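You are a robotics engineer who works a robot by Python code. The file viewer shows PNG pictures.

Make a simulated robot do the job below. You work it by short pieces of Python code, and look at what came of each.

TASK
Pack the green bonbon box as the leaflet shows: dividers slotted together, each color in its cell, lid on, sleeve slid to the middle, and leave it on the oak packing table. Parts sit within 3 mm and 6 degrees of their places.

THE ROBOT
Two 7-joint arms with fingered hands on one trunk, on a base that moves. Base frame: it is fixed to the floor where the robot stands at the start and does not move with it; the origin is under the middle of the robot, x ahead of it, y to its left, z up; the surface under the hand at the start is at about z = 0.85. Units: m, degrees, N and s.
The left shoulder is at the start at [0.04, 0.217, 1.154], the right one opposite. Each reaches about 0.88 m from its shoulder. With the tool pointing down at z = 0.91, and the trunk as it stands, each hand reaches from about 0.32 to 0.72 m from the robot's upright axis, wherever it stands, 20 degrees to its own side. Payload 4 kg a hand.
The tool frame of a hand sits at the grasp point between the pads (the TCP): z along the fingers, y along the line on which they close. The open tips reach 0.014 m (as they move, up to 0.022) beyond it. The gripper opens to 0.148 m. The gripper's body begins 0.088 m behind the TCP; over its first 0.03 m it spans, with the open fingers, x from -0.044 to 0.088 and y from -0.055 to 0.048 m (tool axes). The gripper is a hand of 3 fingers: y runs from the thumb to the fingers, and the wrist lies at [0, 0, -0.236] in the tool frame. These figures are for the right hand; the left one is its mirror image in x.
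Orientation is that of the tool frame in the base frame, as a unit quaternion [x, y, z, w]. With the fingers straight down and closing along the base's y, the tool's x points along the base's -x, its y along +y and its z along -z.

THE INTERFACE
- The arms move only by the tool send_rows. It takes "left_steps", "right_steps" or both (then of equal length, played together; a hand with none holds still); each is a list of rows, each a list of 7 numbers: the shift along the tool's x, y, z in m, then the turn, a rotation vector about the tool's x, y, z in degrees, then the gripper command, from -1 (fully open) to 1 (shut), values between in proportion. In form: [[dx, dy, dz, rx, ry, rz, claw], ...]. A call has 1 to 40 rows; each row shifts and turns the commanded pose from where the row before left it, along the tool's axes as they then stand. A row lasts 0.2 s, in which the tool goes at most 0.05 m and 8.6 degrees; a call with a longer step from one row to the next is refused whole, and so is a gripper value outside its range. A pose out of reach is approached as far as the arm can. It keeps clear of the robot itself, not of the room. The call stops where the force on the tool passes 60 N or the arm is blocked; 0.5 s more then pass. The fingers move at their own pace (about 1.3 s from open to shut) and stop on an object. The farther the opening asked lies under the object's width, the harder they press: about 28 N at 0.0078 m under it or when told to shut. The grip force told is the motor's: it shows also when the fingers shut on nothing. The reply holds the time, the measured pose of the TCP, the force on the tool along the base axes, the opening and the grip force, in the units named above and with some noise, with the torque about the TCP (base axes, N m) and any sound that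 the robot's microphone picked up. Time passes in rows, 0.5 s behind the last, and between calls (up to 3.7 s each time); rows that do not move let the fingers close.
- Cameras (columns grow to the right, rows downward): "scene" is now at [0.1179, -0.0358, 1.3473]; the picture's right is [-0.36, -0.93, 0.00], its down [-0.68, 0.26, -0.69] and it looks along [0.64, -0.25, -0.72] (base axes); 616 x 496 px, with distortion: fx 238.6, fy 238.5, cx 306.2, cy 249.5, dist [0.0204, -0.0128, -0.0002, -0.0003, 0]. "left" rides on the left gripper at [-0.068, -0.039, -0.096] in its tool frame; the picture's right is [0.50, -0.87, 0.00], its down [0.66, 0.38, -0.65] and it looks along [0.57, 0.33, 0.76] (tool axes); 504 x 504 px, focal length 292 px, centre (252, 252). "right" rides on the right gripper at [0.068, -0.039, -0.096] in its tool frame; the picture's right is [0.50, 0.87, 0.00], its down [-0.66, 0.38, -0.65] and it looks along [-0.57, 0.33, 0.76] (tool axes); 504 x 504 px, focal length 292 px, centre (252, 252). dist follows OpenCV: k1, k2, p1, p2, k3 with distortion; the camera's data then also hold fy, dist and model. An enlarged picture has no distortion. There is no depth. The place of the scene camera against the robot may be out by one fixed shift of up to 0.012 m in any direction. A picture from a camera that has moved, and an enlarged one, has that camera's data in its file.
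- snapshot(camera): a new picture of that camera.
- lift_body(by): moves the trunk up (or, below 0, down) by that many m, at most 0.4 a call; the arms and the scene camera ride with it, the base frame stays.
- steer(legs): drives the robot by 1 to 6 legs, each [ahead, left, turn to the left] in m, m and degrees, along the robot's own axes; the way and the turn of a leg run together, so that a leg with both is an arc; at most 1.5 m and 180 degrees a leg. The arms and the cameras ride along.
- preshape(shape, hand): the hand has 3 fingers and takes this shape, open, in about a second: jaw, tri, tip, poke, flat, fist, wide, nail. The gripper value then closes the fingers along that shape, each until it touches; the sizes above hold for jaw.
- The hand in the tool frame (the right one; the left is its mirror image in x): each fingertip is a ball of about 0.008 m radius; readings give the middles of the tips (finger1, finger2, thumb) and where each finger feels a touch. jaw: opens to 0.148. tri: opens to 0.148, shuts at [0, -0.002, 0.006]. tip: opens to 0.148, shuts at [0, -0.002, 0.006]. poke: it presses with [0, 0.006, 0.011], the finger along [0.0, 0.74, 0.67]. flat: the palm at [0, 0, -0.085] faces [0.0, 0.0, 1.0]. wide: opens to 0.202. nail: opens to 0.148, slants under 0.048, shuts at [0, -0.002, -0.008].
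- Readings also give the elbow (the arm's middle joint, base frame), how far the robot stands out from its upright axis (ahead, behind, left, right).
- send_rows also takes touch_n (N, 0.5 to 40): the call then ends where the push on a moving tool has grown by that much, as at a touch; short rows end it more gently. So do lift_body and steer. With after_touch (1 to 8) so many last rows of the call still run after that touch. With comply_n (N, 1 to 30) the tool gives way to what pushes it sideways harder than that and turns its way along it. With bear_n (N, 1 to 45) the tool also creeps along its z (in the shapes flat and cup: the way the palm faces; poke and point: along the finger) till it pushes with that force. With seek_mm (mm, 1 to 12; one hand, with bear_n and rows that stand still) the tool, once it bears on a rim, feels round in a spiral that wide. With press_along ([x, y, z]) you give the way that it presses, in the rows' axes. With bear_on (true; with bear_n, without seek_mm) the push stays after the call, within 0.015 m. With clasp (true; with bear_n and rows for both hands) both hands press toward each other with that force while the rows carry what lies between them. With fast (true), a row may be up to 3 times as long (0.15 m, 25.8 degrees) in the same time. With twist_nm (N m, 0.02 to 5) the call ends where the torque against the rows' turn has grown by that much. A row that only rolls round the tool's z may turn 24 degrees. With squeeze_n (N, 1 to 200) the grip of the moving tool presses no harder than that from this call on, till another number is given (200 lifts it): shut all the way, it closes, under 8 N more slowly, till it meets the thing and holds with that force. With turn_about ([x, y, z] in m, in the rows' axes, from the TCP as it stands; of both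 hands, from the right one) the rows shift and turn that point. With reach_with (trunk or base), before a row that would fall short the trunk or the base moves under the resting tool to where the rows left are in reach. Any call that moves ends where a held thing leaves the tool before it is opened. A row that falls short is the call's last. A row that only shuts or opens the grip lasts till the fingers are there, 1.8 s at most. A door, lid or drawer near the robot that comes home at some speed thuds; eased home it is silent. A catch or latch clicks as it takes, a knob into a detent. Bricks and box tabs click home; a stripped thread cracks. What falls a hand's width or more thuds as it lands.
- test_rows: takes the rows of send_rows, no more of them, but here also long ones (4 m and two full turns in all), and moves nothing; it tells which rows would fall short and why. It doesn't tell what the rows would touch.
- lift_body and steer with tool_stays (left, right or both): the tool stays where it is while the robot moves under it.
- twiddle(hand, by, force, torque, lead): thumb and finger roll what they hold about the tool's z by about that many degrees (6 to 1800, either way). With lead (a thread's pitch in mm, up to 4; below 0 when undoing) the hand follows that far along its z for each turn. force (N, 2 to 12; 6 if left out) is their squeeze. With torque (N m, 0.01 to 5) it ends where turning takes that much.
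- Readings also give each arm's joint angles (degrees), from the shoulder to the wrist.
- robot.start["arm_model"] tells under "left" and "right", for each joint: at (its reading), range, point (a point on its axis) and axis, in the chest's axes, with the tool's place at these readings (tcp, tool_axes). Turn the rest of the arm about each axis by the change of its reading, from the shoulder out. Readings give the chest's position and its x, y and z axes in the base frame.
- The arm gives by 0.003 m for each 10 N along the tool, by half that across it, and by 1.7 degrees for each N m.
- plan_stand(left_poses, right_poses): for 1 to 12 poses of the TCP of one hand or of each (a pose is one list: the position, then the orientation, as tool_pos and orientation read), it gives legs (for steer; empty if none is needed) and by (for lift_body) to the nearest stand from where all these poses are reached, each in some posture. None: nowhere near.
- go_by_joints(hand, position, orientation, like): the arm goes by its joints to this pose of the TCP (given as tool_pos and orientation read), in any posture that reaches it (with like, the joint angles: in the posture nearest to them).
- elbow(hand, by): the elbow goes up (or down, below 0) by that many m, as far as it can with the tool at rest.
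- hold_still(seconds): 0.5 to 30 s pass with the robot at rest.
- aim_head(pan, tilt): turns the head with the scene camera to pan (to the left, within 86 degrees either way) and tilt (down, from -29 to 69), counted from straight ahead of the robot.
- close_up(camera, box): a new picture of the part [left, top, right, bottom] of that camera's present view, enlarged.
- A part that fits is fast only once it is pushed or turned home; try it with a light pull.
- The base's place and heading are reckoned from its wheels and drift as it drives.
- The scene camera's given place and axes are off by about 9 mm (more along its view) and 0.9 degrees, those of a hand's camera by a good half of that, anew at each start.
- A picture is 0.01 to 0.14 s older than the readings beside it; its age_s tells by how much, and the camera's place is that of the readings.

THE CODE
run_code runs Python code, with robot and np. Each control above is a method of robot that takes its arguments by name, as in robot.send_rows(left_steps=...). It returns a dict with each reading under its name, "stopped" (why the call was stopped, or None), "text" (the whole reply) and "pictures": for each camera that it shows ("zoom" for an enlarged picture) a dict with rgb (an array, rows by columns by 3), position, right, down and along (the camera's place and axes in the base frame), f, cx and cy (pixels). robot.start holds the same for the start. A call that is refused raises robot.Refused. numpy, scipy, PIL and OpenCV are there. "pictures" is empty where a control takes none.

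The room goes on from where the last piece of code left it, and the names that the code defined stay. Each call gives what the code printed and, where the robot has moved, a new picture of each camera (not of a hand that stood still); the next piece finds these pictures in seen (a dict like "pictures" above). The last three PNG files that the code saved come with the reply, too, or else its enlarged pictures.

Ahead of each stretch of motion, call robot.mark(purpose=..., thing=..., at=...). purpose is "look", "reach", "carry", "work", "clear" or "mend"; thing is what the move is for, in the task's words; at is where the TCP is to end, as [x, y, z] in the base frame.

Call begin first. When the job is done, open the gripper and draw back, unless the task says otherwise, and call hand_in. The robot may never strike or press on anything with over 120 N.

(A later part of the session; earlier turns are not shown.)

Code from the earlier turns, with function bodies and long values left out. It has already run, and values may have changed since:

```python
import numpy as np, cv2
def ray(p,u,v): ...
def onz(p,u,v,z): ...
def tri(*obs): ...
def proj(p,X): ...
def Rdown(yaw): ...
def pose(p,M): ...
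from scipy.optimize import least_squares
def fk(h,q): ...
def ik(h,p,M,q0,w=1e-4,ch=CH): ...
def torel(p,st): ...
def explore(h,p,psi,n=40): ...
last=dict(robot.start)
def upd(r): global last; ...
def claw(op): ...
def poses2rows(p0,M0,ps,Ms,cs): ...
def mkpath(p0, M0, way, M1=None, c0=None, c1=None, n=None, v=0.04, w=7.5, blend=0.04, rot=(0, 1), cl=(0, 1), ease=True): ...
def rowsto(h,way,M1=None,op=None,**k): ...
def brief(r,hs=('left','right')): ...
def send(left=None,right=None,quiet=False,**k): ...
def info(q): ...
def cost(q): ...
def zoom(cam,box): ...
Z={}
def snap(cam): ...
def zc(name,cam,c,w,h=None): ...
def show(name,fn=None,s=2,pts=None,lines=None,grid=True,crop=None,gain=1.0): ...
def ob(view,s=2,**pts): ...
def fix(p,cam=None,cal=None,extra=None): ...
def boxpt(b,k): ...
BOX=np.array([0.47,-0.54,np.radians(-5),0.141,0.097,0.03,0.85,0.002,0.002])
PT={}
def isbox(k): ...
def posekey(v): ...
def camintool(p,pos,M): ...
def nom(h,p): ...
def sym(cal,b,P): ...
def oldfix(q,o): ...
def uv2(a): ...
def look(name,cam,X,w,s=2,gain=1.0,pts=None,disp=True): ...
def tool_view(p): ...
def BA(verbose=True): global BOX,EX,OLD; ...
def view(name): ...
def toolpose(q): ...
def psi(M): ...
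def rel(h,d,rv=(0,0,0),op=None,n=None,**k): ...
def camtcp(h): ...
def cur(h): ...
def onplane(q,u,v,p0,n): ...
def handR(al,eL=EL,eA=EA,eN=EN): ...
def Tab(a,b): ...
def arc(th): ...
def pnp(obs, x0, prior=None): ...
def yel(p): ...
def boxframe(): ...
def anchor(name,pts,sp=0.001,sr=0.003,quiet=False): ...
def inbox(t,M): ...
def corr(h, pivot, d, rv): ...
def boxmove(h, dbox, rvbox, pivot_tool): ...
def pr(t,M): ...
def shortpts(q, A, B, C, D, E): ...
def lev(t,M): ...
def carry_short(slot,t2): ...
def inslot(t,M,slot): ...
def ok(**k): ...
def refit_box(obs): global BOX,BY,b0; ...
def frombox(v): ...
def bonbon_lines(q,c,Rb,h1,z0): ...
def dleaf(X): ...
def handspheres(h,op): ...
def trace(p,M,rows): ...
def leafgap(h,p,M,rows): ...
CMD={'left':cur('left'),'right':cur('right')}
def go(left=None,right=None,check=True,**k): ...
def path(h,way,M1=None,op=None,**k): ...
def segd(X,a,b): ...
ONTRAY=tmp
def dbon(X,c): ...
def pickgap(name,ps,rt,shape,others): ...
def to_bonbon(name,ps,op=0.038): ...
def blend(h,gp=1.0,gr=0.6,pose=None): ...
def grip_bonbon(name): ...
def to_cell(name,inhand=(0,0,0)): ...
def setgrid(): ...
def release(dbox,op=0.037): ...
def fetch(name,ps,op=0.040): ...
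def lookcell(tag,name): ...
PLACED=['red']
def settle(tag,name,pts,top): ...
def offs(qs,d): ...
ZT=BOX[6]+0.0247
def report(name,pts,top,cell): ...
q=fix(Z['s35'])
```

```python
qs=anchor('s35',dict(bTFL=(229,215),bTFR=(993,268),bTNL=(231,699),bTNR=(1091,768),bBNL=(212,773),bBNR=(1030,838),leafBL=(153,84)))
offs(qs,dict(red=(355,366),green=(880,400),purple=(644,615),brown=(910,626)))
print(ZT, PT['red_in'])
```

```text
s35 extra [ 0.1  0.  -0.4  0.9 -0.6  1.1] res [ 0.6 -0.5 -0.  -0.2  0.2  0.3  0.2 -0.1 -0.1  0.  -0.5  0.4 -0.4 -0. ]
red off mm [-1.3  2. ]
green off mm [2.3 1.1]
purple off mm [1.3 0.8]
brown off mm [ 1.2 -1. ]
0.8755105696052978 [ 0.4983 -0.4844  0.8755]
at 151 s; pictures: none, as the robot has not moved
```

```python
t=(np.mean(last['left_fingertips'],0)+np.mean(last['left_touch'],0))/2;print(t)
IH=(t[0],t[1],0)
to_cell('yellow',IH)
GRP=36
lookcell('36','yellow')
```

```text
[-0.0008 -0.0001 -0.008 ]
t 157.0 stopped None
left [0.4543, -0.4805, 0.88] psi -170.76 z [ 0.0018 -0.0041 -1.    ] F [0.3, 0.6, -0.2] M [0.0, 0.03, 0.01] op 0.0256 gf 3.2 q [84.5, 13.7, -89.9, 124.8, -132.3, 112.3, 101.7] el [0.6034, -0.2427, 1.1124]
  | left_touch: [[-0.0118, 0.0062, -0.0084], [0.011, 0.0069, -0.0075], [-0.0007, -0.0159, -0.0061]]
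  | left joints allow a turn about the tool's z of: [290.0, -100.0]
   left cmd [ 0.4532 -0.4818  0.8803] is-cmd mm [-0.4  1.1  0.9] [ 0.15  0.2  -0.11] tips [[-0.0178, 0.01, -0.0082], [0.0168, 0.0089, -0.0079], [-0.0003, -0.022, -0.0086]]
{'bTFL': [903, 292], 'bTFR': [823, 720], 'bTNL': [354, 419], 'bTNR': [525, 756], 'bBFL': [825, 234], 'bBFR': [788, 639], 'bBNL': [381, 346], 'bBNR': [523, 677], 'dLN': [453, 567], 'dLF': [839, 498], 'dRN': [501, 669], 'dRF': [820, 622], 'xL': [635, 534], 'xR': [653, 647], 'red_in': [725, 424], 'brown_in': [586, 692], 'purple_in': [555, 602], 'green_in': [735, 670]}
implied off [-0.3  0.4]
at 157 s; pictures: scene, left, l36.png
```

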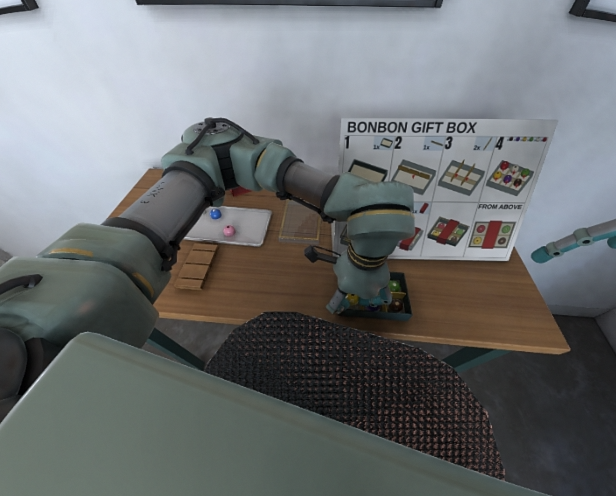

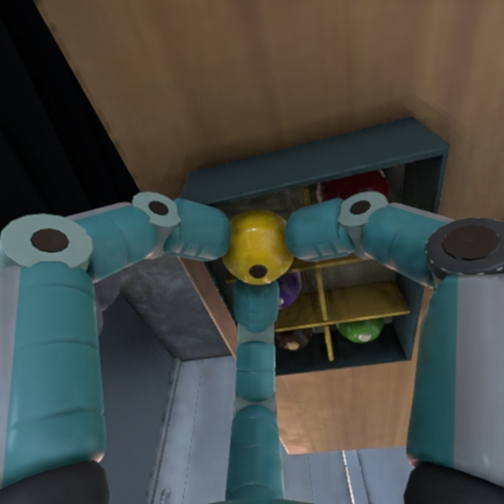

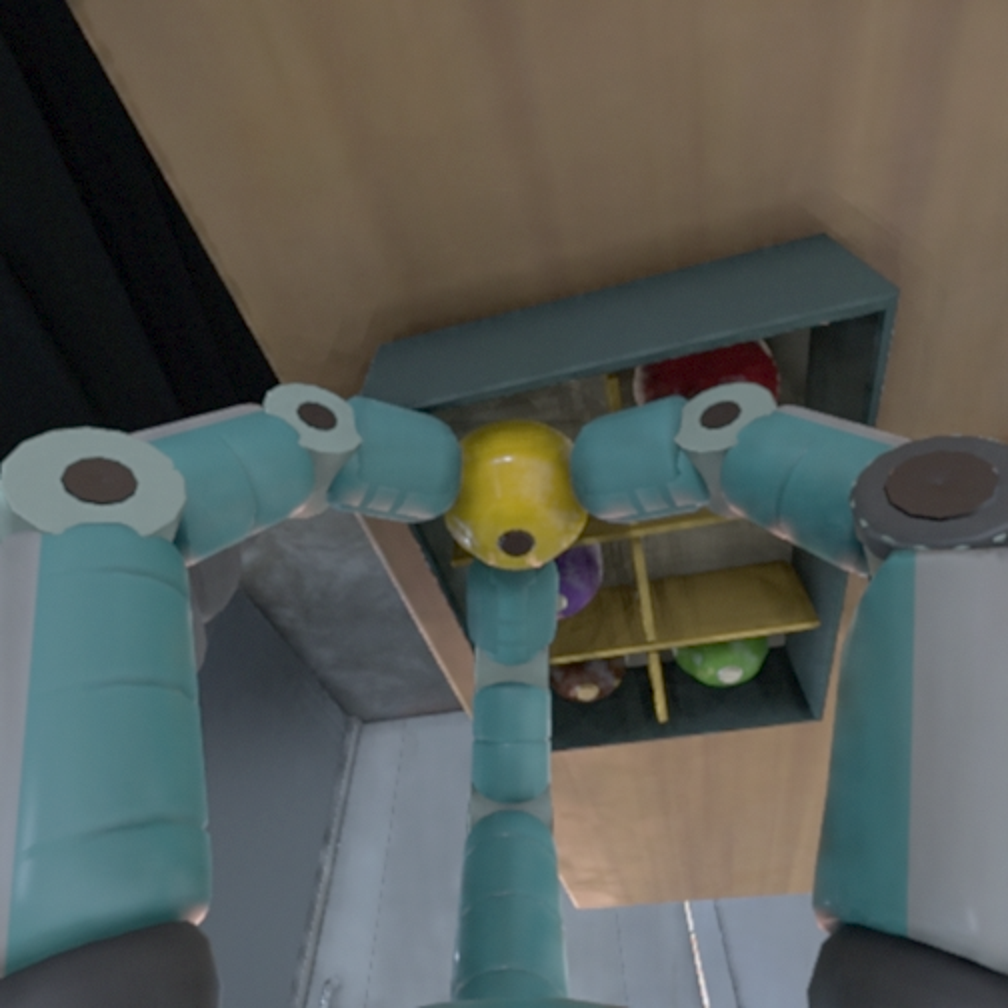

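```python
settle('36','yellow',dict(bTFL=(899,291),bTFR=(821,720),bBFL=(823,233),bBNL=(379,346),dRF=(818,624),dLN=(452,563)),None)
```

```text
l36 extra [ 0.6  0.5 -0.2  0.9 -0.7 -2.6] res [ 0.2  0.2  0.2 -0.2 -0.1  0.3  0.1 -0.6  0.1 -1.2 -0.4  1.3]
in hand [-0.0005 -0.001  -0.0078] hand [-0.0458  0.0234 -0.0308] off mm [-0.7 -0.9]
t 158.2 stopped None
left [0.4542, -0.4803, 0.8799] psi -170.76 z [ 0.0018 -0.0041 -1.    ] F [0.3, 0.5, -0.3] M [0.03, -0.02, -0.03] op 0.0358 gf 0.1 q [84.5, 13.7, -89.9, 124.8, -132.3, 112.3, 101.7] el [0.6034, -0.2427, 1.1124]
  | left joints allow a turn about the tool's z of: [290.0, -100.0]
   left cmd [ 0.4532 -0.4815  0.8808] is-cmd mm [-0.5  0.9  0.4] [ 0.12  0.15 -0.05] tips [[-0.0228, 0.0131, -0.0079], [0.0239, 0.0133, -0.0081], [-0.0001, -0.0276, -0.0073]]
at 158 s; pictures: scene, left
```

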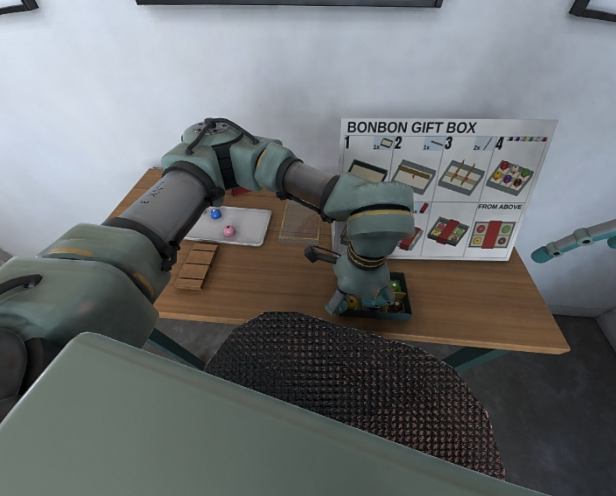

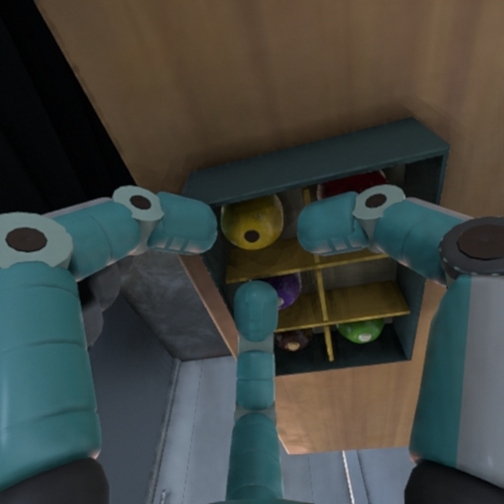

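```python
print(PT['white'],PT['blue'],PT['pink'])
d=PT['blue'][:2]-PT['white'][:2];print(np.degrees(np.arctan2(d[1],d[0]))%360,np.linalg.norm(d))
for a in (170,290,50):
    for r in (0.028,0.04,0.055):
        print(a,r,np.linalg.norm(PT['white'][:2]+r*uv2(a)[:2]-PT['blue'][:2]).round(3),end='; ')
fetch('white',230)
```

```text
[ 0.7449 -0.0926  0.8753] [ 0.7296 -0.1376  0.8752] [ 0.666  -0.1874  0.8751]
251.27586659448747 0.04759945662543815
170 0.028 0.051; 170 0.04 0.057; 170 0.055 0.067; 290 0.028 0.031; 290 0.04 0.03; 290 0.055 0.035; 50 0.028 0.074; 50 0.04 0.086; 50 0.055 0.101; t 164.3 stopped None
left [0.7471, -0.0922, 0.857] psi -130.13 z [-0.0007 -0.0019 -1.    ] F [-0.3, 0.2, 0.1] M [0.0, 0.05, -0.02] op 0.027 gf 3.9 q [82.5, 65.2, -90.0, 86.5, -123.4, 99.6, 59.0] el [0.511, 0.0624, 1.128]
  | left_touch: [[-0.0125, 0.006, -0.0076], [0.0124, 0.0052, -0.0082], [-0.0002, -0.0152, -0.0099]]
  | left joints allow a turn about the tool's z of: [230.0, -120.0]
   left cmd [ 0.7449 -0.0926  0.857 ] is-cmd mm [ 0.4  2.  -2.6] [-0.06 -0.    0.05] tips [[-0.018, 0.0101, -0.0077], [0.0188, 0.0103, -0.0085], [-0.0003, -0.0222, -0.009]]
at 164 s; pictures: scene, left
```

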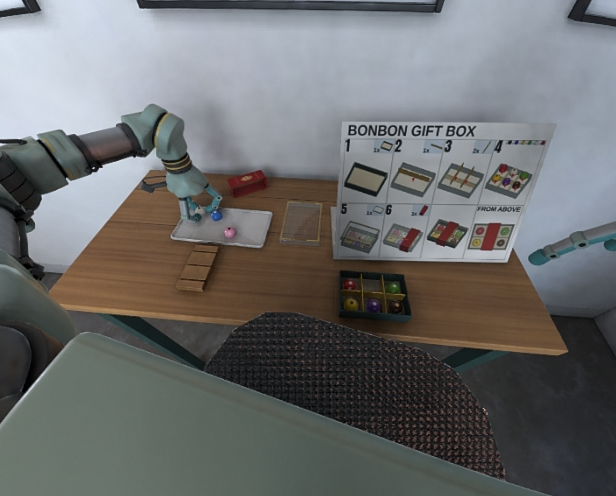

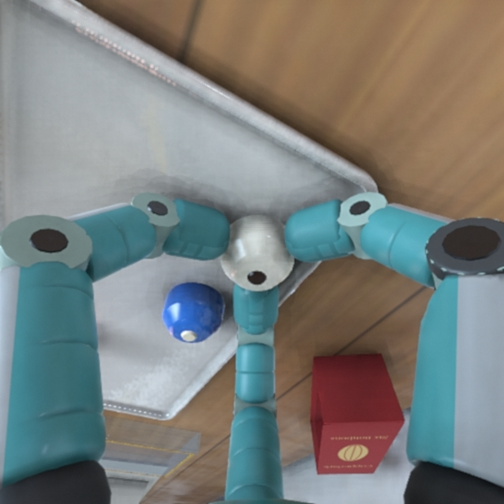

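```python
GRP=37
snap('left');p=zc('l37s','left',(357,412),150);p['grp']=GRP;p['tool']=cur('left');show('l37s',s=2,gain=1.6)
p=zc('l37f','left',(252,252),504);p['grp']=GRP;p['tool']=cur('left')
look('s37s','scene',np.array([0.865,-0.215,0.87]),70,gain=1.6)
look('s37l','scene',np.array([0.70,-0.38,0.86]),80,gain=1.2)
```

```text
at 164 s; pictures: l37s.png, s37s.png, s37l.png
```

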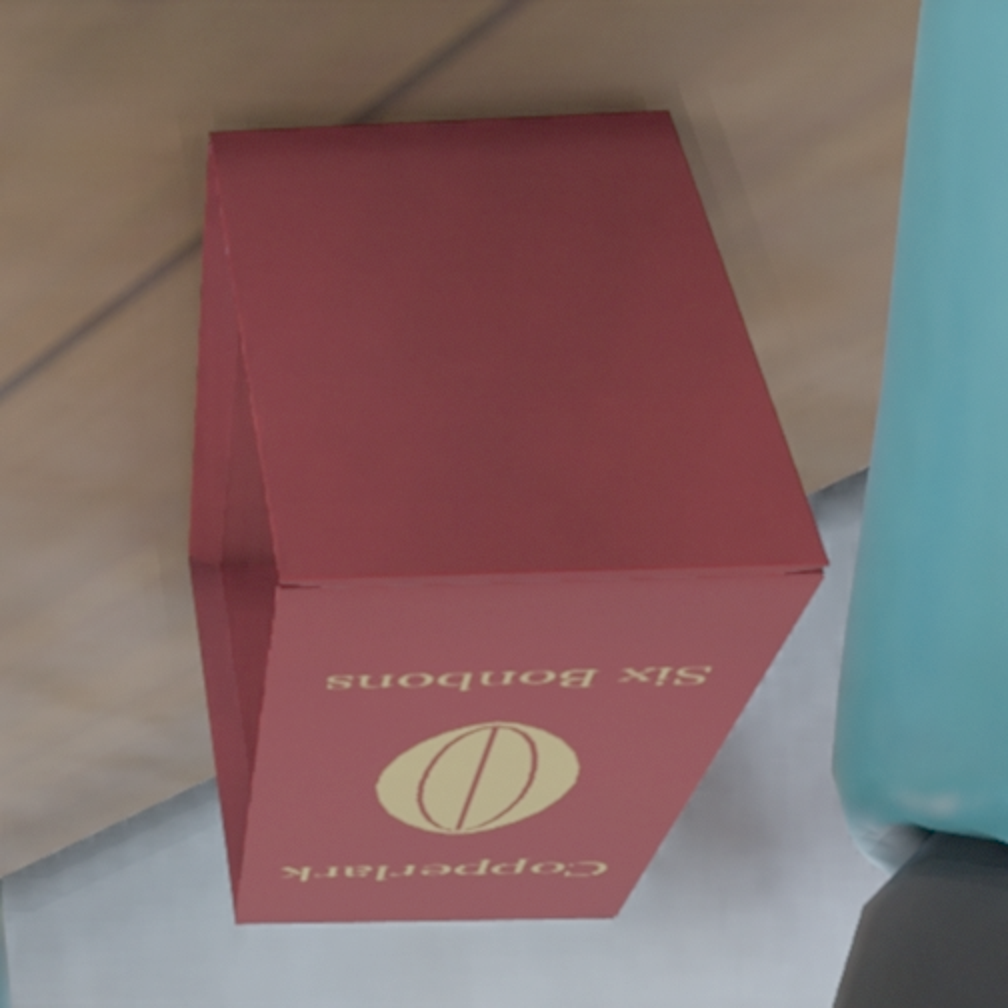

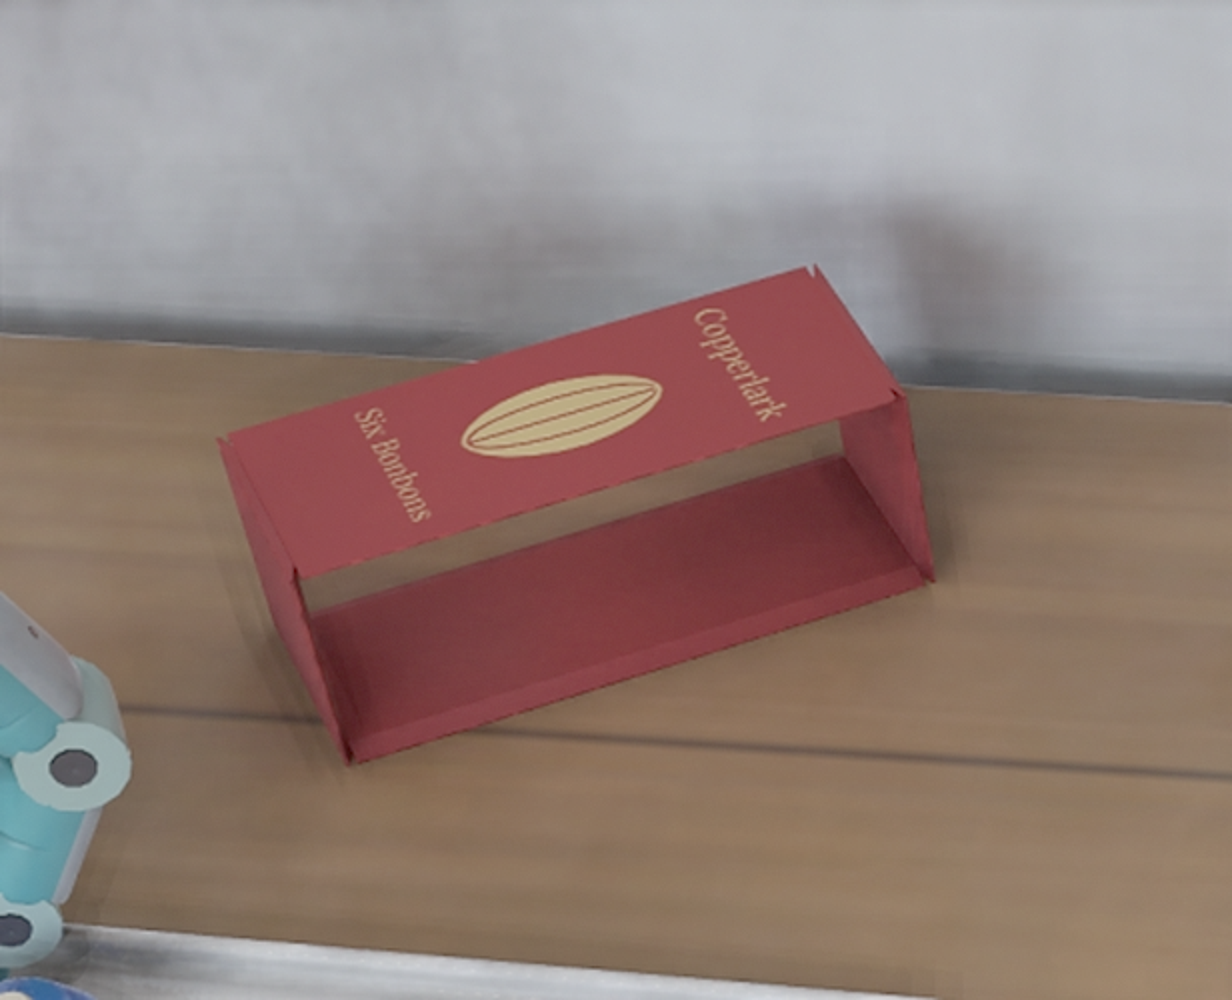

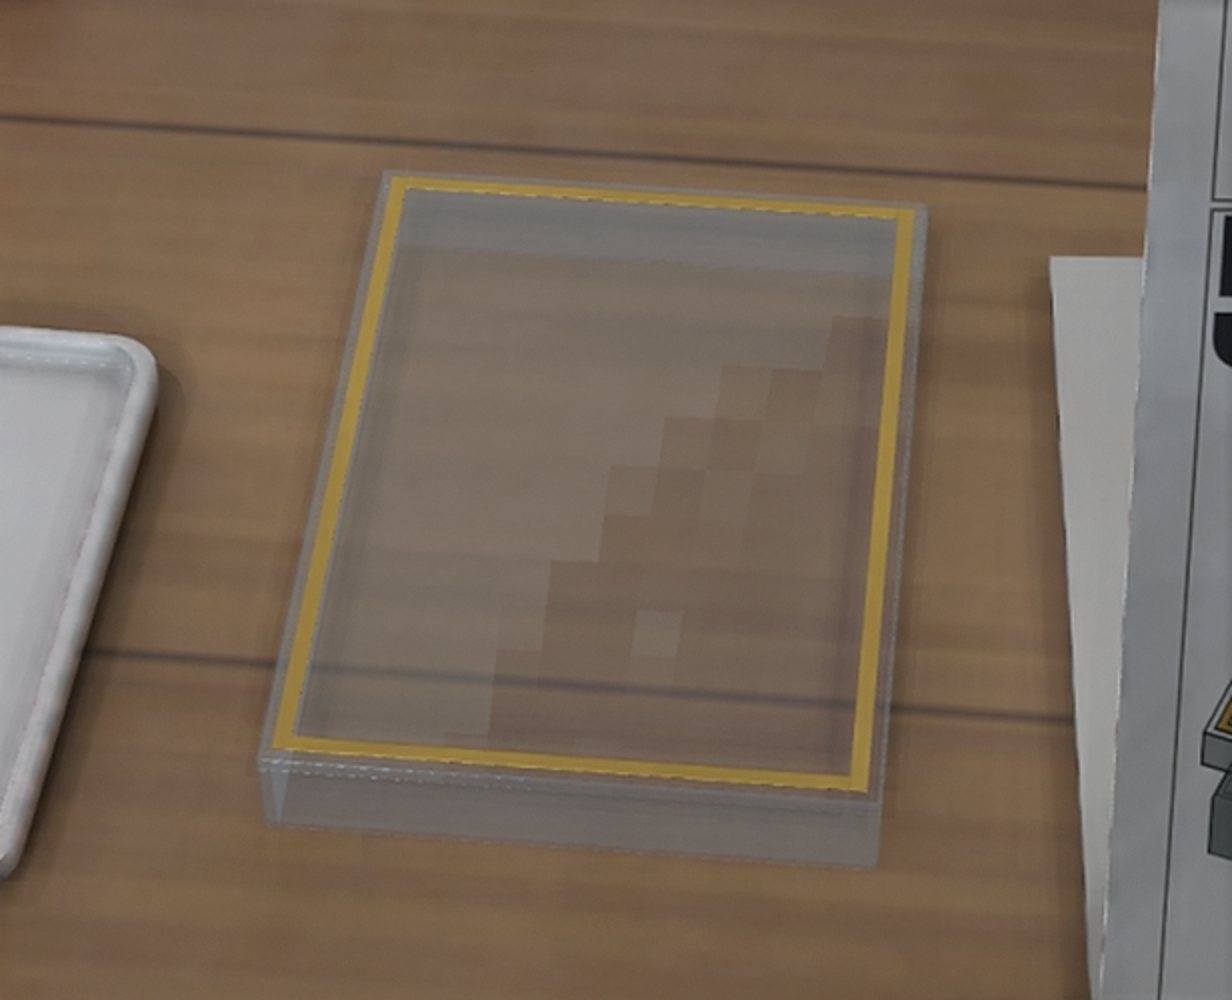

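```python
def slpt(S,k):
    # S: cx,cy,yaw(of width dir, toward 'R'),W,L,H,z0 ; k: T/B, N/F, L/R
    u=np.array([np.cos(S[2]),np.sin(S[2]),0]);v=np.array([-np.sin(S[2]),np.cos(S[2]),0])
    return np.array([S[0],S[1],S[6]+(S[5] if k[0]=='T' else 0)])+u*S[3]/2*(1 if k[2]=='R' else -1)+v*S[4]/2*(1 if k[1]=='F' else -1)
os_=dict(TNL=(296,569),TFL=(221,438),BNL=(350,765),TNR=(904,393),TFR=(817,264),BNR=(934,581))
oh=dict(TNL=(279,583),TFL=(828,566),BNL=(210,131),BFL=(668,111),TNR=(237,922),TFR=(617,915),BNR=(191,559))
def f(x):
    S=np.r_[x[:6],0.8512];qs=fix(Z['s37s'],extra=x[6:12]);qh=fix(Z['l37s'],extra=x[12:18])
    r=[((proj(qs,[slpt(S,k) for k in os_])-np.array(list(os_.values()))/2)/1.0).ravel(),((proj(qh,[slpt(S,k) for k in oh])-np.array(list(oh.values()))/2)/1.5).ravel(),x[6:9]/0.001,x[9:12]/0.003,x[12:15]/0.0015,x[15:18]/0.004]
    return np.concatenate(r)
s=least_squares(f,np.r_[0.865,-0.215,np.radians(-62),0.11,0.045,0.04,np.zeros(12)],x_scale=0.001)
print(s.x[:6],np.degrees(s.x[2]),(s.x[6:]*1000).round(1));print(s.fun[:26].round(1))
SL=np.r_[s.x[:6],0.8512]
ol=dict(TNL=(259,757),TFL=(384,171),TNR=(881,801),TFR=(928,205),BNL=(267,824),BNR=(877,867))
def f(x):
    S=np.r_[x[:6],0.8508];qs=fix(Z['s37l'],extra=s.x[6:12])
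    return ((proj(qs,[slpt(S,k) for k in ol])-np.array(list(ol.values()))/2)/1.0).ravel()
s2=least_squares(f,np.r_[0.70,-0.38,np.radians(-96),0.104,0.148,0.018],x_scale=0.001)
print(s2.x,np.degrees(s2.x[2]),s2.fun.round(1))
LID=np.r_[s2.x,0.8508]
```

```text
[ 0.86   -0.21   -1.1062  0.1095  0.0435  0.0401] -63.37893112796728 [-0.2  0.4  0.   0.4 -0.7 -1.7  0.5  0.9 -0.3 -0.7 -1.2 -0.5]
[-0.7  3.   0.2 -1.5  0.6 -1.2  0.5 -0.1 -0.6  0.1  0.1 -0.3  0.7 -0.   0.  -0.  -0.3  0.6 -0.3 -0.3  0.5  0.4 -0.6  0.5 -0.  -1.1]
[ 0.7006 -0.3791 -1.68    0.104   0.1477  0.0175] -96.25541212909911 [-0.3 -0.1 -0.   0.   0.2  0.2 -0.3 -0.1  0.3 -0.4 -0.   0.3]
at 164 s; pictures: none, as the robot has not moved
```

```python
t=(np.mean(last['left_fingertips'],0)+np.mean(last['left_touch'],0))/2;print(t)
IH=(t[0],t[1],0)
to_cell('white',IH)
GRP=38
lookcell('38','white')
```

```text
[ 0.     -0.001  -0.0085]
t 170.2 stopped None
left [0.4944, -0.5329, 0.8809] psi -126.00 z [-0.0025 -0.0013 -1.    ] F [0.5, 0.0, -0.7] M [0.01, 0.0, -0.03] op 0.0269 gf 4.2 q [80.7, 9.2, -86.4, 109.0, -136.9, 116.3, 132.6] el [0.593, -0.271, 1.1002]
  | left_touch: [[-0.0132, 0.0047, -0.008], [0.013, 0.0057, -0.0078], [0.0001, -0.0159, -0.0077]]
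  | left joints allow a turn about the tool's z of: [320.0, -60.0]
   left cmd [ 0.4945 -0.5321  0.8803] is-cmd mm [ 0.1 -2.   0.5] [-0.25 -0.21 -0.01] tips [[-0.0181, 0.0089, -0.0088], [0.018, 0.0092, -0.0083], [-0.0003, -0.0222, -0.009]]
{'bTFL': [898, 240], 'bTFR': [468, 680], 'bTNR': [106, 560], 'bBFL': [818, 190], 'bBFR': [474, 597], 'bBNR': [165, 479], 'dLN': [217, 193], 'dLF': [669, 439], 'dRN': [166, 412], 'dRF': [546, 571], 'xL': [474, 333], 'xR': [377, 500], 'red_in': [653, 270], 'brown_in': [252, 520], 'purple_in': [310, 364], 'green_in': [428, 585], 'yellow_in': [407, 119]}
implied off [2.8 0.2]
at 170 s; pictures: scene, left, l38.png
```

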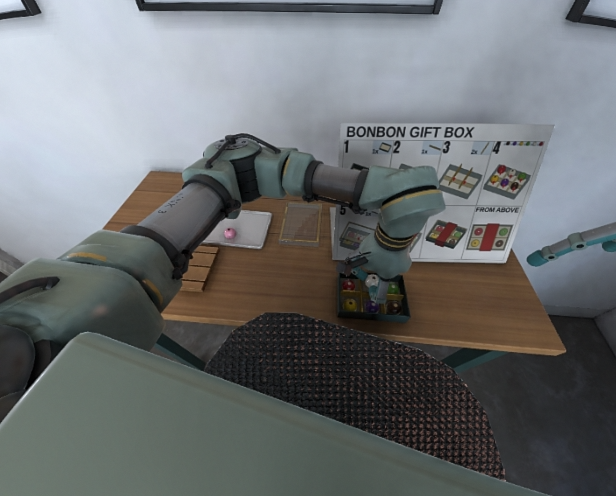

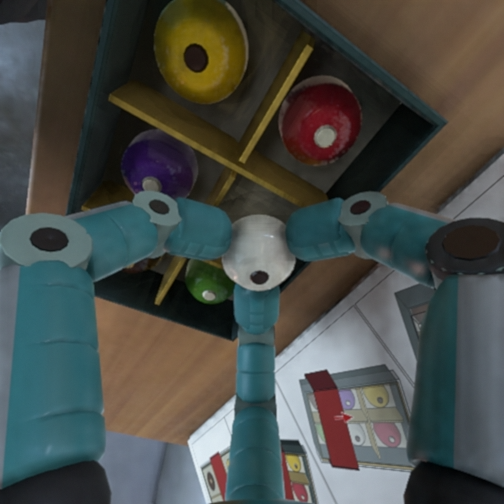

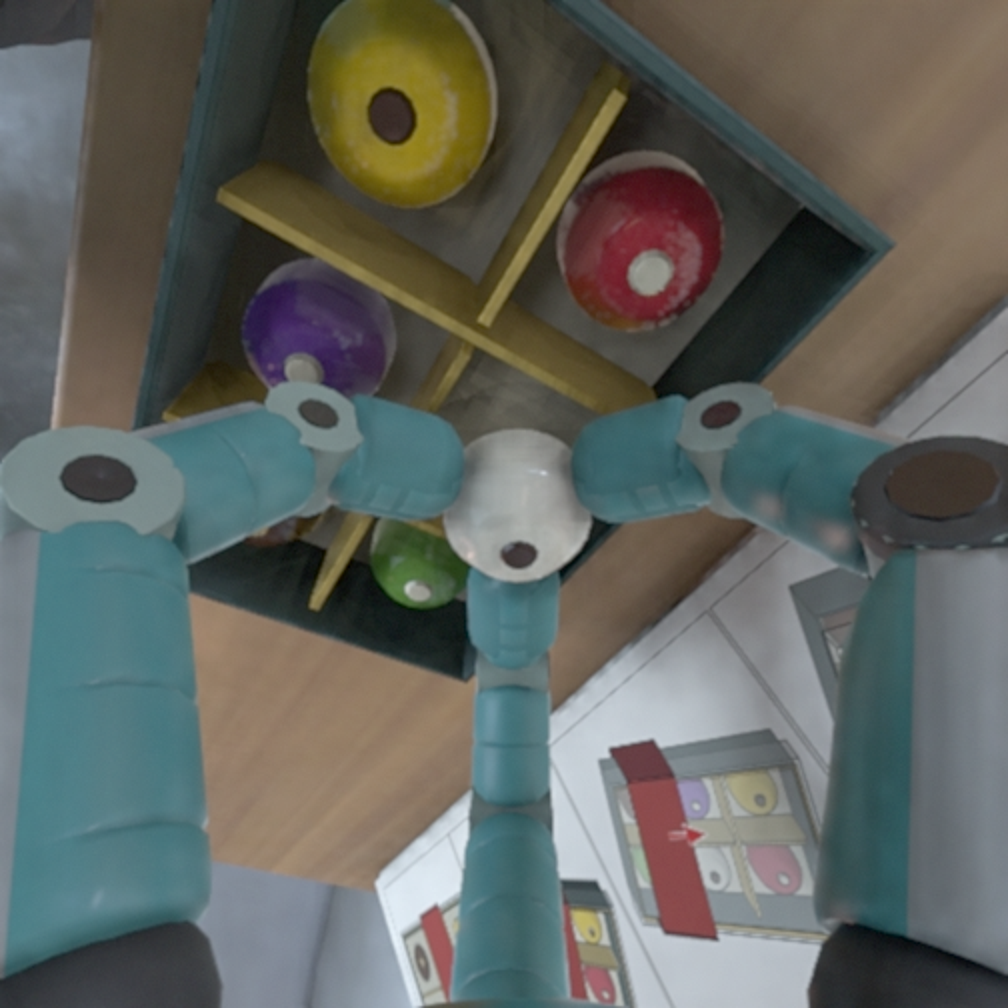

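```python
settle('38','white',dict(bTFL=(892,244),bTFR=(468,680),dLN=(218,197),red_in=(650,273),dRN=(164,415)),None)
```

```text
l38 extra [ 0.2 -0.3 -0.6  0.4  1.   1. ] res [ 0.2 -0.1 -0.5  0.2 -0.6 -0.   0.   0.3  0.9 -0.2]
in hand [-0.0001 -0.0016 -0.0083] hand [ 0.002  -0.0232 -0.0303] off mm [ 0.6 -0.5]
t 171.4 stopped None
left [0.4974, -0.533, 0.881] psi -126.00 z [-0.0044 -0.0007 -1.    ] F [-0.4, 0.0, 0.0] M [0.02, -0.02, -0.02] op 0.0354 gf 0.1 q [80.7, 9.3, -86.4, 109.0, -136.9, 116.2, 132.5] el [0.5944, -0.2686, 1.0969]
  | left joints allow a turn about the tool's z of: [320.0, -60.0]
   left cmd [ 0.4945 -0.5326  0.8806] is-cmd mm [ 0.8 -0.1 -0.6] [-0.17 -0.06 -0.02] tips [[-0.0214, 0.0121, -0.0081], [0.023, 0.0132, -0.0084], [0.0003, -0.0273, -0.0076]]
at 171 s; pictures: scene, left
```

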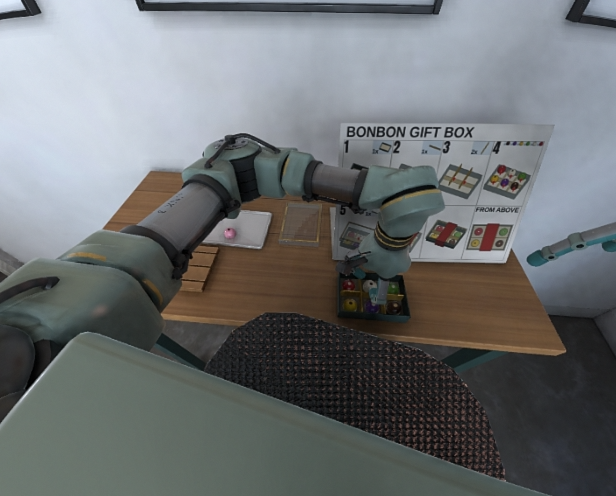

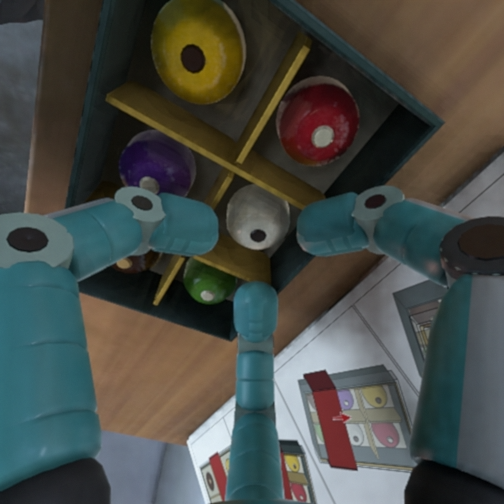

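```python
GRP=39
snap('right');p=zc('r39','right',(252,252),504);p['grp']=GRP;p['tool']=cur('right');show('r39',s=2,gain=1.3)
snap('scene');zc('s39f','scene',(570,245),92);show('s39f',s=2,gain=1.3)
zc('s39p','scene',(470,235),110);show('s39p',s=2,gain=1.2)
print(last.get('right_fingertips'), robot.start.keys())
```

```text
[[0.0714, 0.0416, 0.0071], [-0.0708, 0.041, 0.006], [0.0002, -0.0816, 0.0069]] dict_keys(['stopped', 'text', 't', 'left_tool_pos', 'left_orientation', 'left_wrist_force', 'left_moment', 'left_opening', 'left_gripper_force', 'left_shape', 'left_fingertips', 'left_joint angles', 'left_elbow', 'right_tool_pos', 'right_orientation', 'right_wrist_force', 'right_moment', 'right_opening', 'right_gripper_force', 'right_shape', 'right_fingertips', 'right_joint angles', 'right_elbow', 'trunk travel left (down, up)', 'robot x, y, heading', 'stands out', 'chest position', 'chest axes', 'head pan, tilt', 'pictures', 'arm_model'])
at 171 s; pictures: r39.png, s39f.png, s39p.png
```

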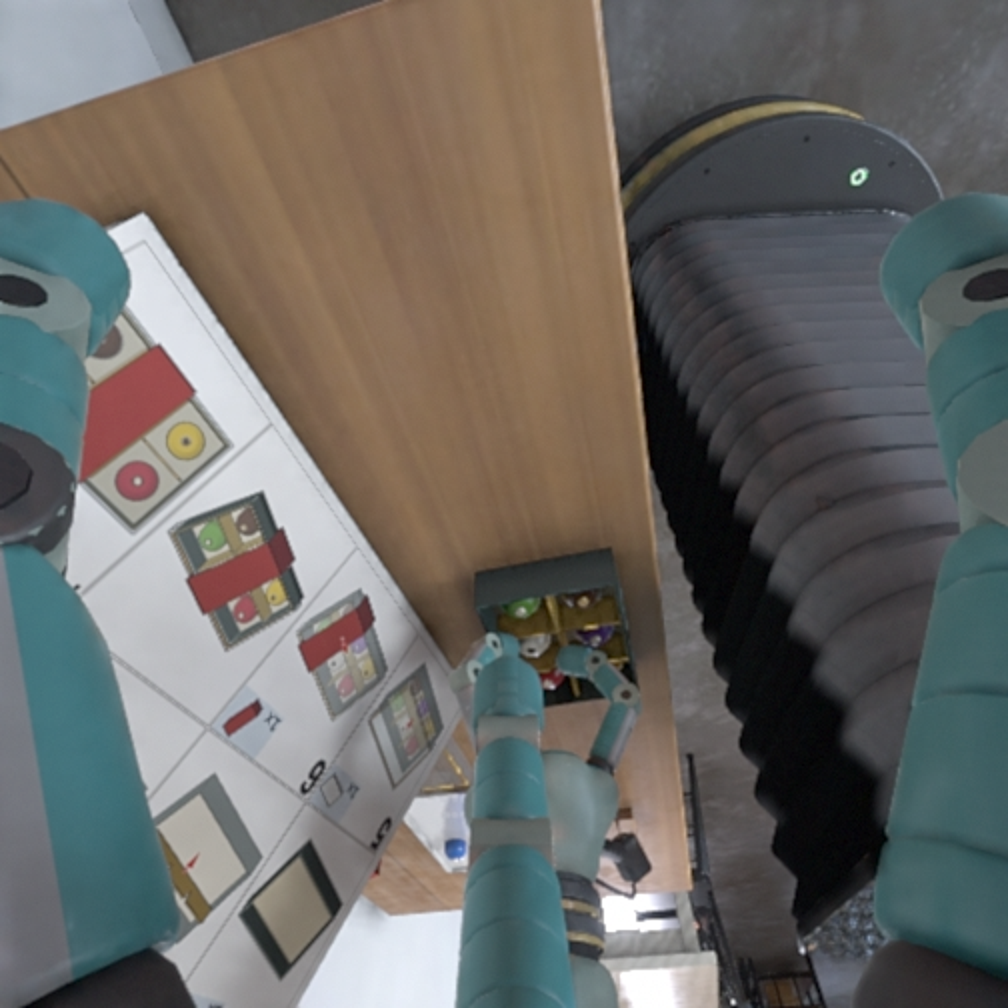

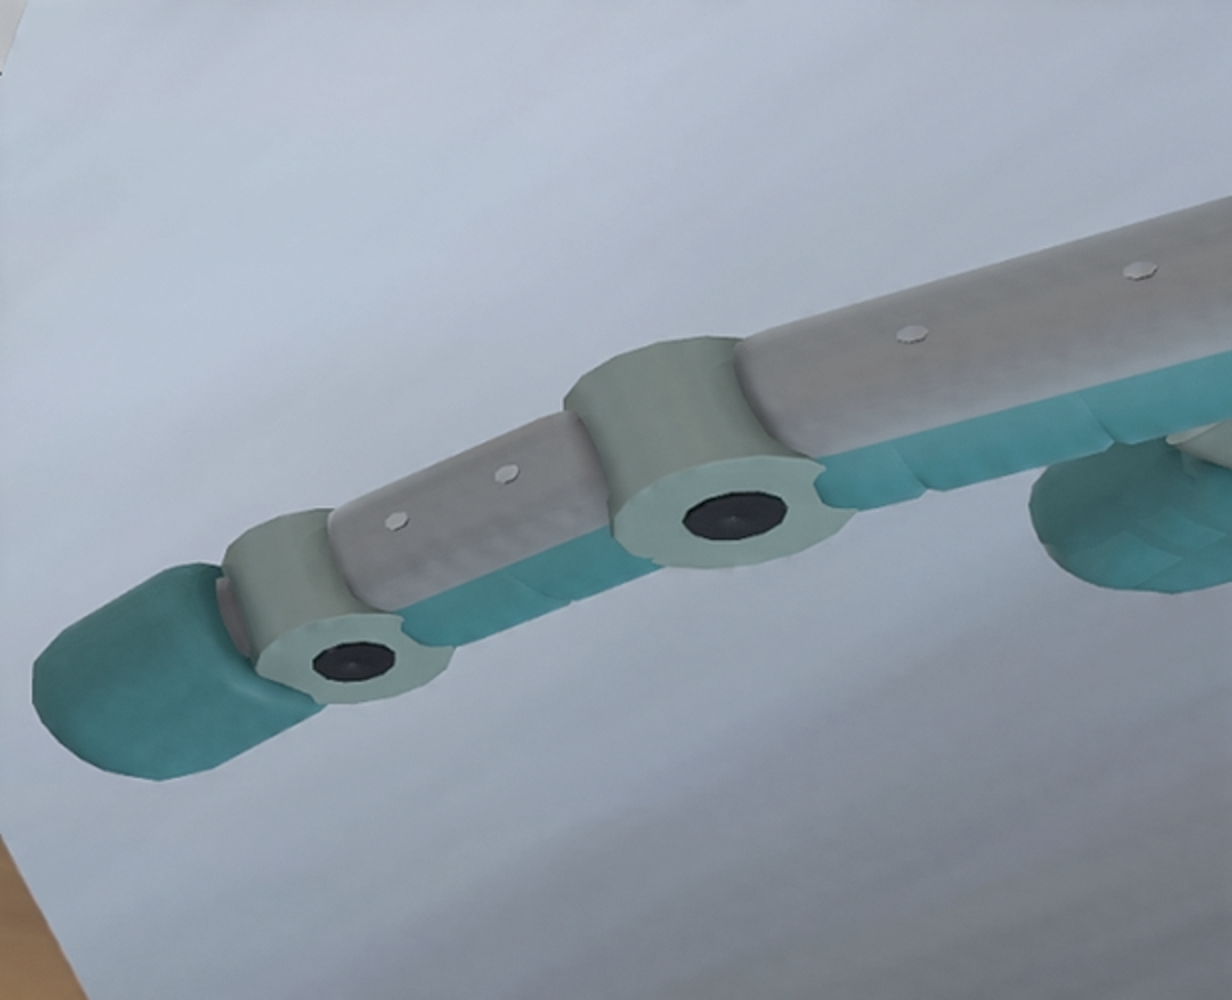

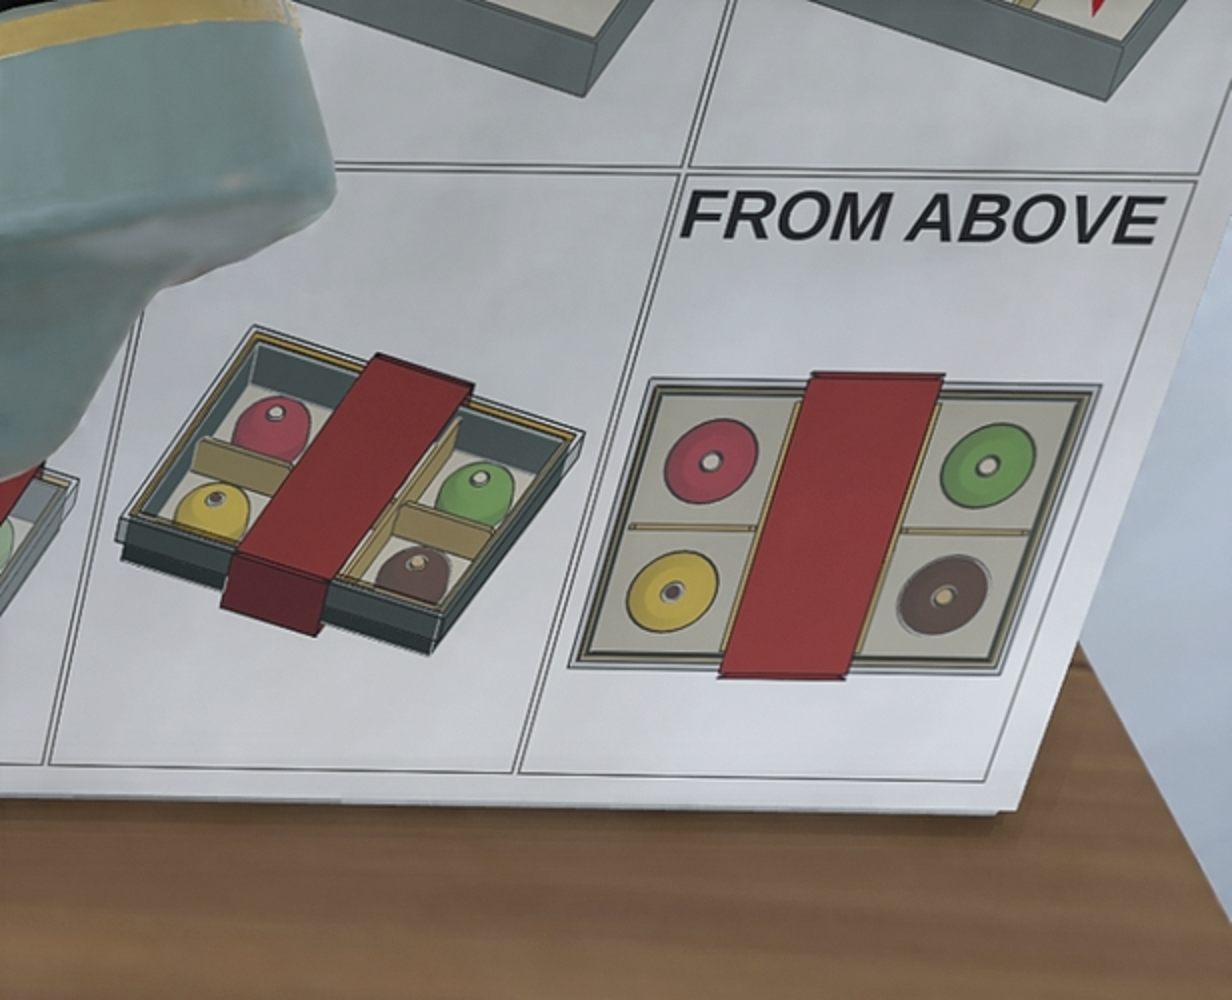

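```python
pr,Mr=cur('right');q=fix(Z['s39f'])
for sx in (1,-1):
    er=np.array([sx*0.866,0.5,0]);n=np.array([0.5,-sx*0.866,0]);nw=Mr@n
    tipw=pr+Mr@(er*0.082+[0,0,0.006]);print(sx,'tip px',proj(q,tipw)[0]*2)
    side=np.sign((q['position']-pr)@nw)
    for nm,uv,o in(('tip',(150,675),0),('dip',(354,662),0.009),('pip',(735,515),0.010),('back1',(912,335),0),('back2',(1140,271),0),('mb1',(397,521),0),('mb2',(507,473),0)):
        X=onplane(q,uv[0],uv[1],pr+nw*side*o,nw);t=Mr.T@(X-pr);print('  ',nm,(t@er).round(4),t[2].round(4))
qs=fix(Z['s37s'])
print('table far edge',onz(qs,0/2,336/2,0.8508),onz(qs,1232/2,403/2,0.8508))
qs=fix(Z['s37l']);print('plate',onz(qs,1050/2,257/2,0.856),onz(qs,1095/2,930/2,0.856),'tray',onz(qs,158/2,380/2,0.857),onz(qs,15/2,870/2,0.857))
```

```text
1 tip px [1706.3404 1584.5471]
   tip -0.068 0.0575
   dip -0.051 0.0291
   pip -0.0397 -0.0156
   back1 -0.0476 -0.0361
   back2 -0.0401 -0.0545
   mb1 -0.0645 0.0184
   mb2 -0.0612 0.0047
-1 tip px [129.7538 693.8774]
   tip 0.0823 0.0023
   dip 0.0755 -0.0152
   pip 0.0642 -0.0474
   back1 0.0605 -0.066
   back2 0.0519 -0.0783
   mb1 0.0787 -0.0286
   mb2 0.0753 -0.0383
table far edge [ 0.9446 -0.0826  0.8508] [ 0.9186 -0.3221  0.8508]
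plate [ 0.767  -0.4639  0.856 ] [ 0.6036 -0.4582  0.856 ] tray [ 0.7353 -0.295   0.857 ] [ 0.6188 -0.2792  0.857 ]
at 171 s; pictures: none, as the robot has not moved
```

```python
pl,Ml=CMD['left'];wr=pl+Ml@[0,0,-0.236]
base=fix(snap('scene'),'scene');c=proj(base,wr)[0];print(c,np.linalg.norm(wr-base['position']),wr,last['left_elbow'])
zc('s39w','scene',c+[0,15],200);q=fix(Z['s39w'])
pts=[wr]+[wr+0.06*uv2(a)+[0,0,dz] for a in range(0,360,15) for dz in (0,)]
show('s39w',s=2,gain=1.2,pts=proj(q,pts)-0.5)
```

```text
[407.8517 198.4121] 0.3731842001867957 [ 0.495  -0.5326  1.1166] [0.5944, -0.2686, 1.0969]
at 171 s; pictures: s39w.png
```

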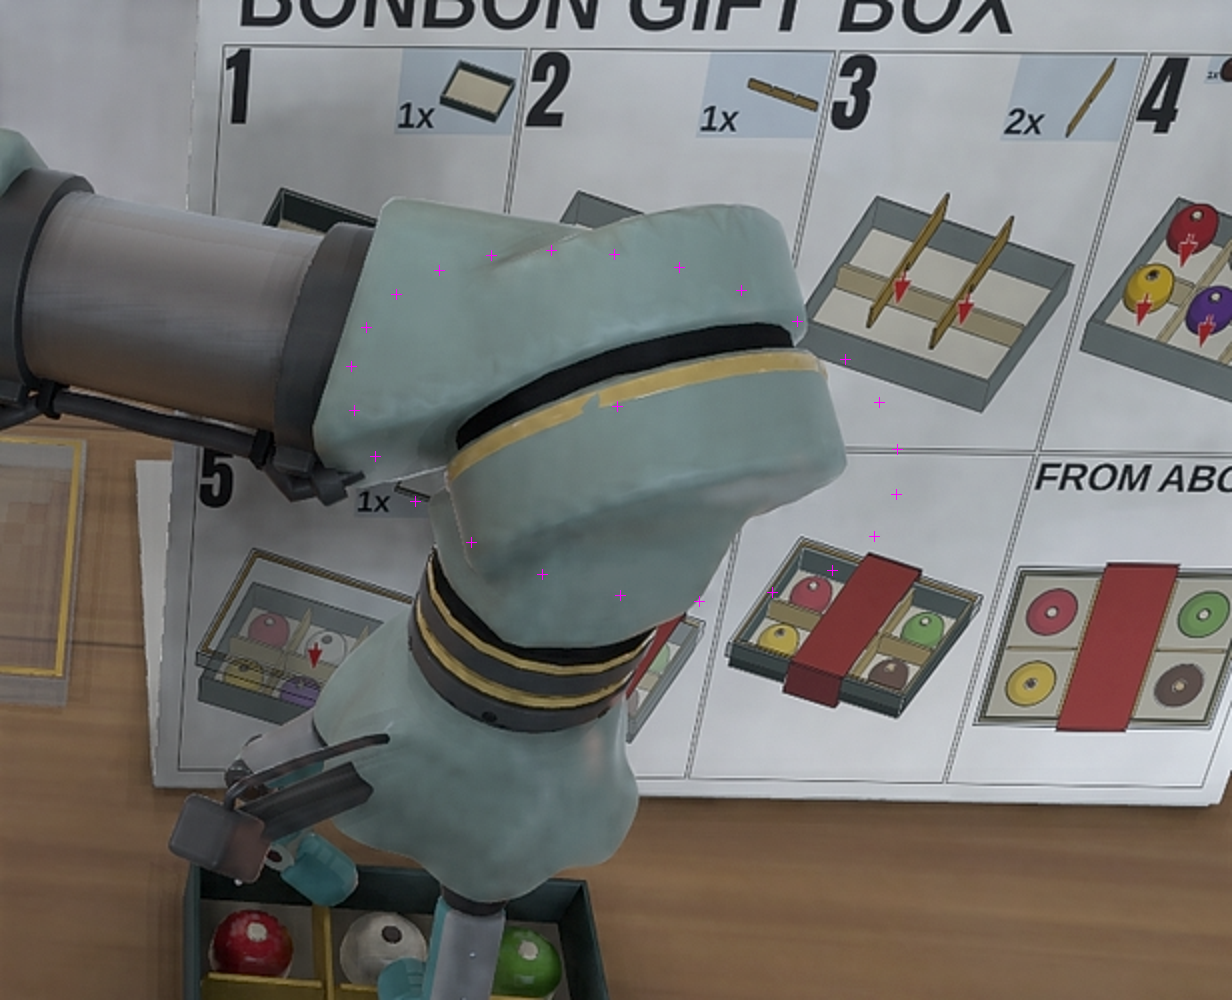

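```python
def handspheres(h,op):
    r=op/2+0.008;S=[];s=1 if h=='right' else -1
    for a in(30,150,270):
        u=uv2(a);rp=0.064+0.0*r if r>0.05 else max(0.05,min(r+0.035,0.066))
        S+=[(*(u*r+[0,0,0.004]),0.010),(*(u*max(r,0.045)+[0,0,-0.015]),0.011),(*(u*rp+[0,0,-0.045]),0.014)]
    S+=[(0,0,-0.115,0.06),(s*0.08,-0.046,-0.108,0.028),(0,0,-0.18,0.04),(0,0,-0.236,0.06)];return np.array(S)
psL=np.degrees(LID[2])+90+180;ML=Rdown(psL)
gL=np.array([LID[0],LID[1],0.8508+0.0115+0.006])-ML@[0,0.0125,0]
print(psL,gL)
p,M=CMD['left']
way=[[p[0],p[1],0.915],[0.515,-0.40,0.918],[0.64,-0.352,0.918],[gL[0],gL[1],0.912],gL+[0,0,0.024]]
rows=path('left',way,ML,op=0.140,v=0.042,w=8,blend=0.03,rot=(0.1,0.7),cl=(0.3,0.85))
c=claw(0.140);rows+=[[0,0,d,0,0,0,c] for d in(0.006,0.006,0.005,0.004,0.003)]
print(len(rows),leafgap('left',p,M,rows),ok(left=rows))
for a,B,op in trace(p,M,rows): print(a.round(4),round(psi(B),1),round(op,3),(dleaf(a+handspheres('left',op)[:,:3]@B.T)-handspheres('left',op)[:,3]).min().round(4))
```

```text
173.7445878709009 [ 0.713  -0.3805  0.8683]
21 0.020642752726066246 True
[ 0.4945 -0.5326  0.8879] -125.9 0.037 0.0591
[ 0.4946 -0.5319  0.9024] -125.9 0.037 0.0661
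[ 0.4972 -0.5152  0.9144] -127.4 0.037 0.0693
[ 0.5017 -0.4865  0.916 ] -135.2 0.037 0.0631
[ 0.5061 -0.4576  0.9167] -142.9 0.037 0.0609
[ 0.5106 -0.4288  0.9173] -150.7 0.046 0.0654
[ 0.5226 -0.4027  0.9179] -158.4 0.06 0.071
[ 0.5472 -0.3876  0.918 ] -166.1 0.074 0.0597
[ 0.5745 -0.3772  0.918 ] -173.9 0.089 0.0479
[ 0.6017 -0.3667  0.918 ] 178.4 0.103 0.0416
[ 0.6295 -0.3582  0.9178] 173.7 0.118 0.0376
[ 0.6584 -0.3598  0.9164] 173.7 0.132 0.0269
[ 0.6857 -0.3698  0.9142] 173.7 0.14 0.0206
[ 0.7057 -0.3776  0.9102] 173.7 0.14 0.0281
[ 0.713  -0.3805  0.8996] 173.7 0.14 0.0232
[ 0.713  -0.3805  0.8923] 173.7 0.14 0.0222
[ 0.713  -0.3805  0.8863] 173.7 0.14 0.0217
[ 0.713  -0.3805  0.8803] 173.7 0.14 0.0213
[ 0.713  -0.3805  0.8753] 173.7 0.14 0.0211
[ 0.713  -0.3805  0.8713] 173.7 0.14 0.021
[ 0.713  -0.3805  0.8683] 173.7 0.14 0.0209
at 171 s; pictures: scene
```

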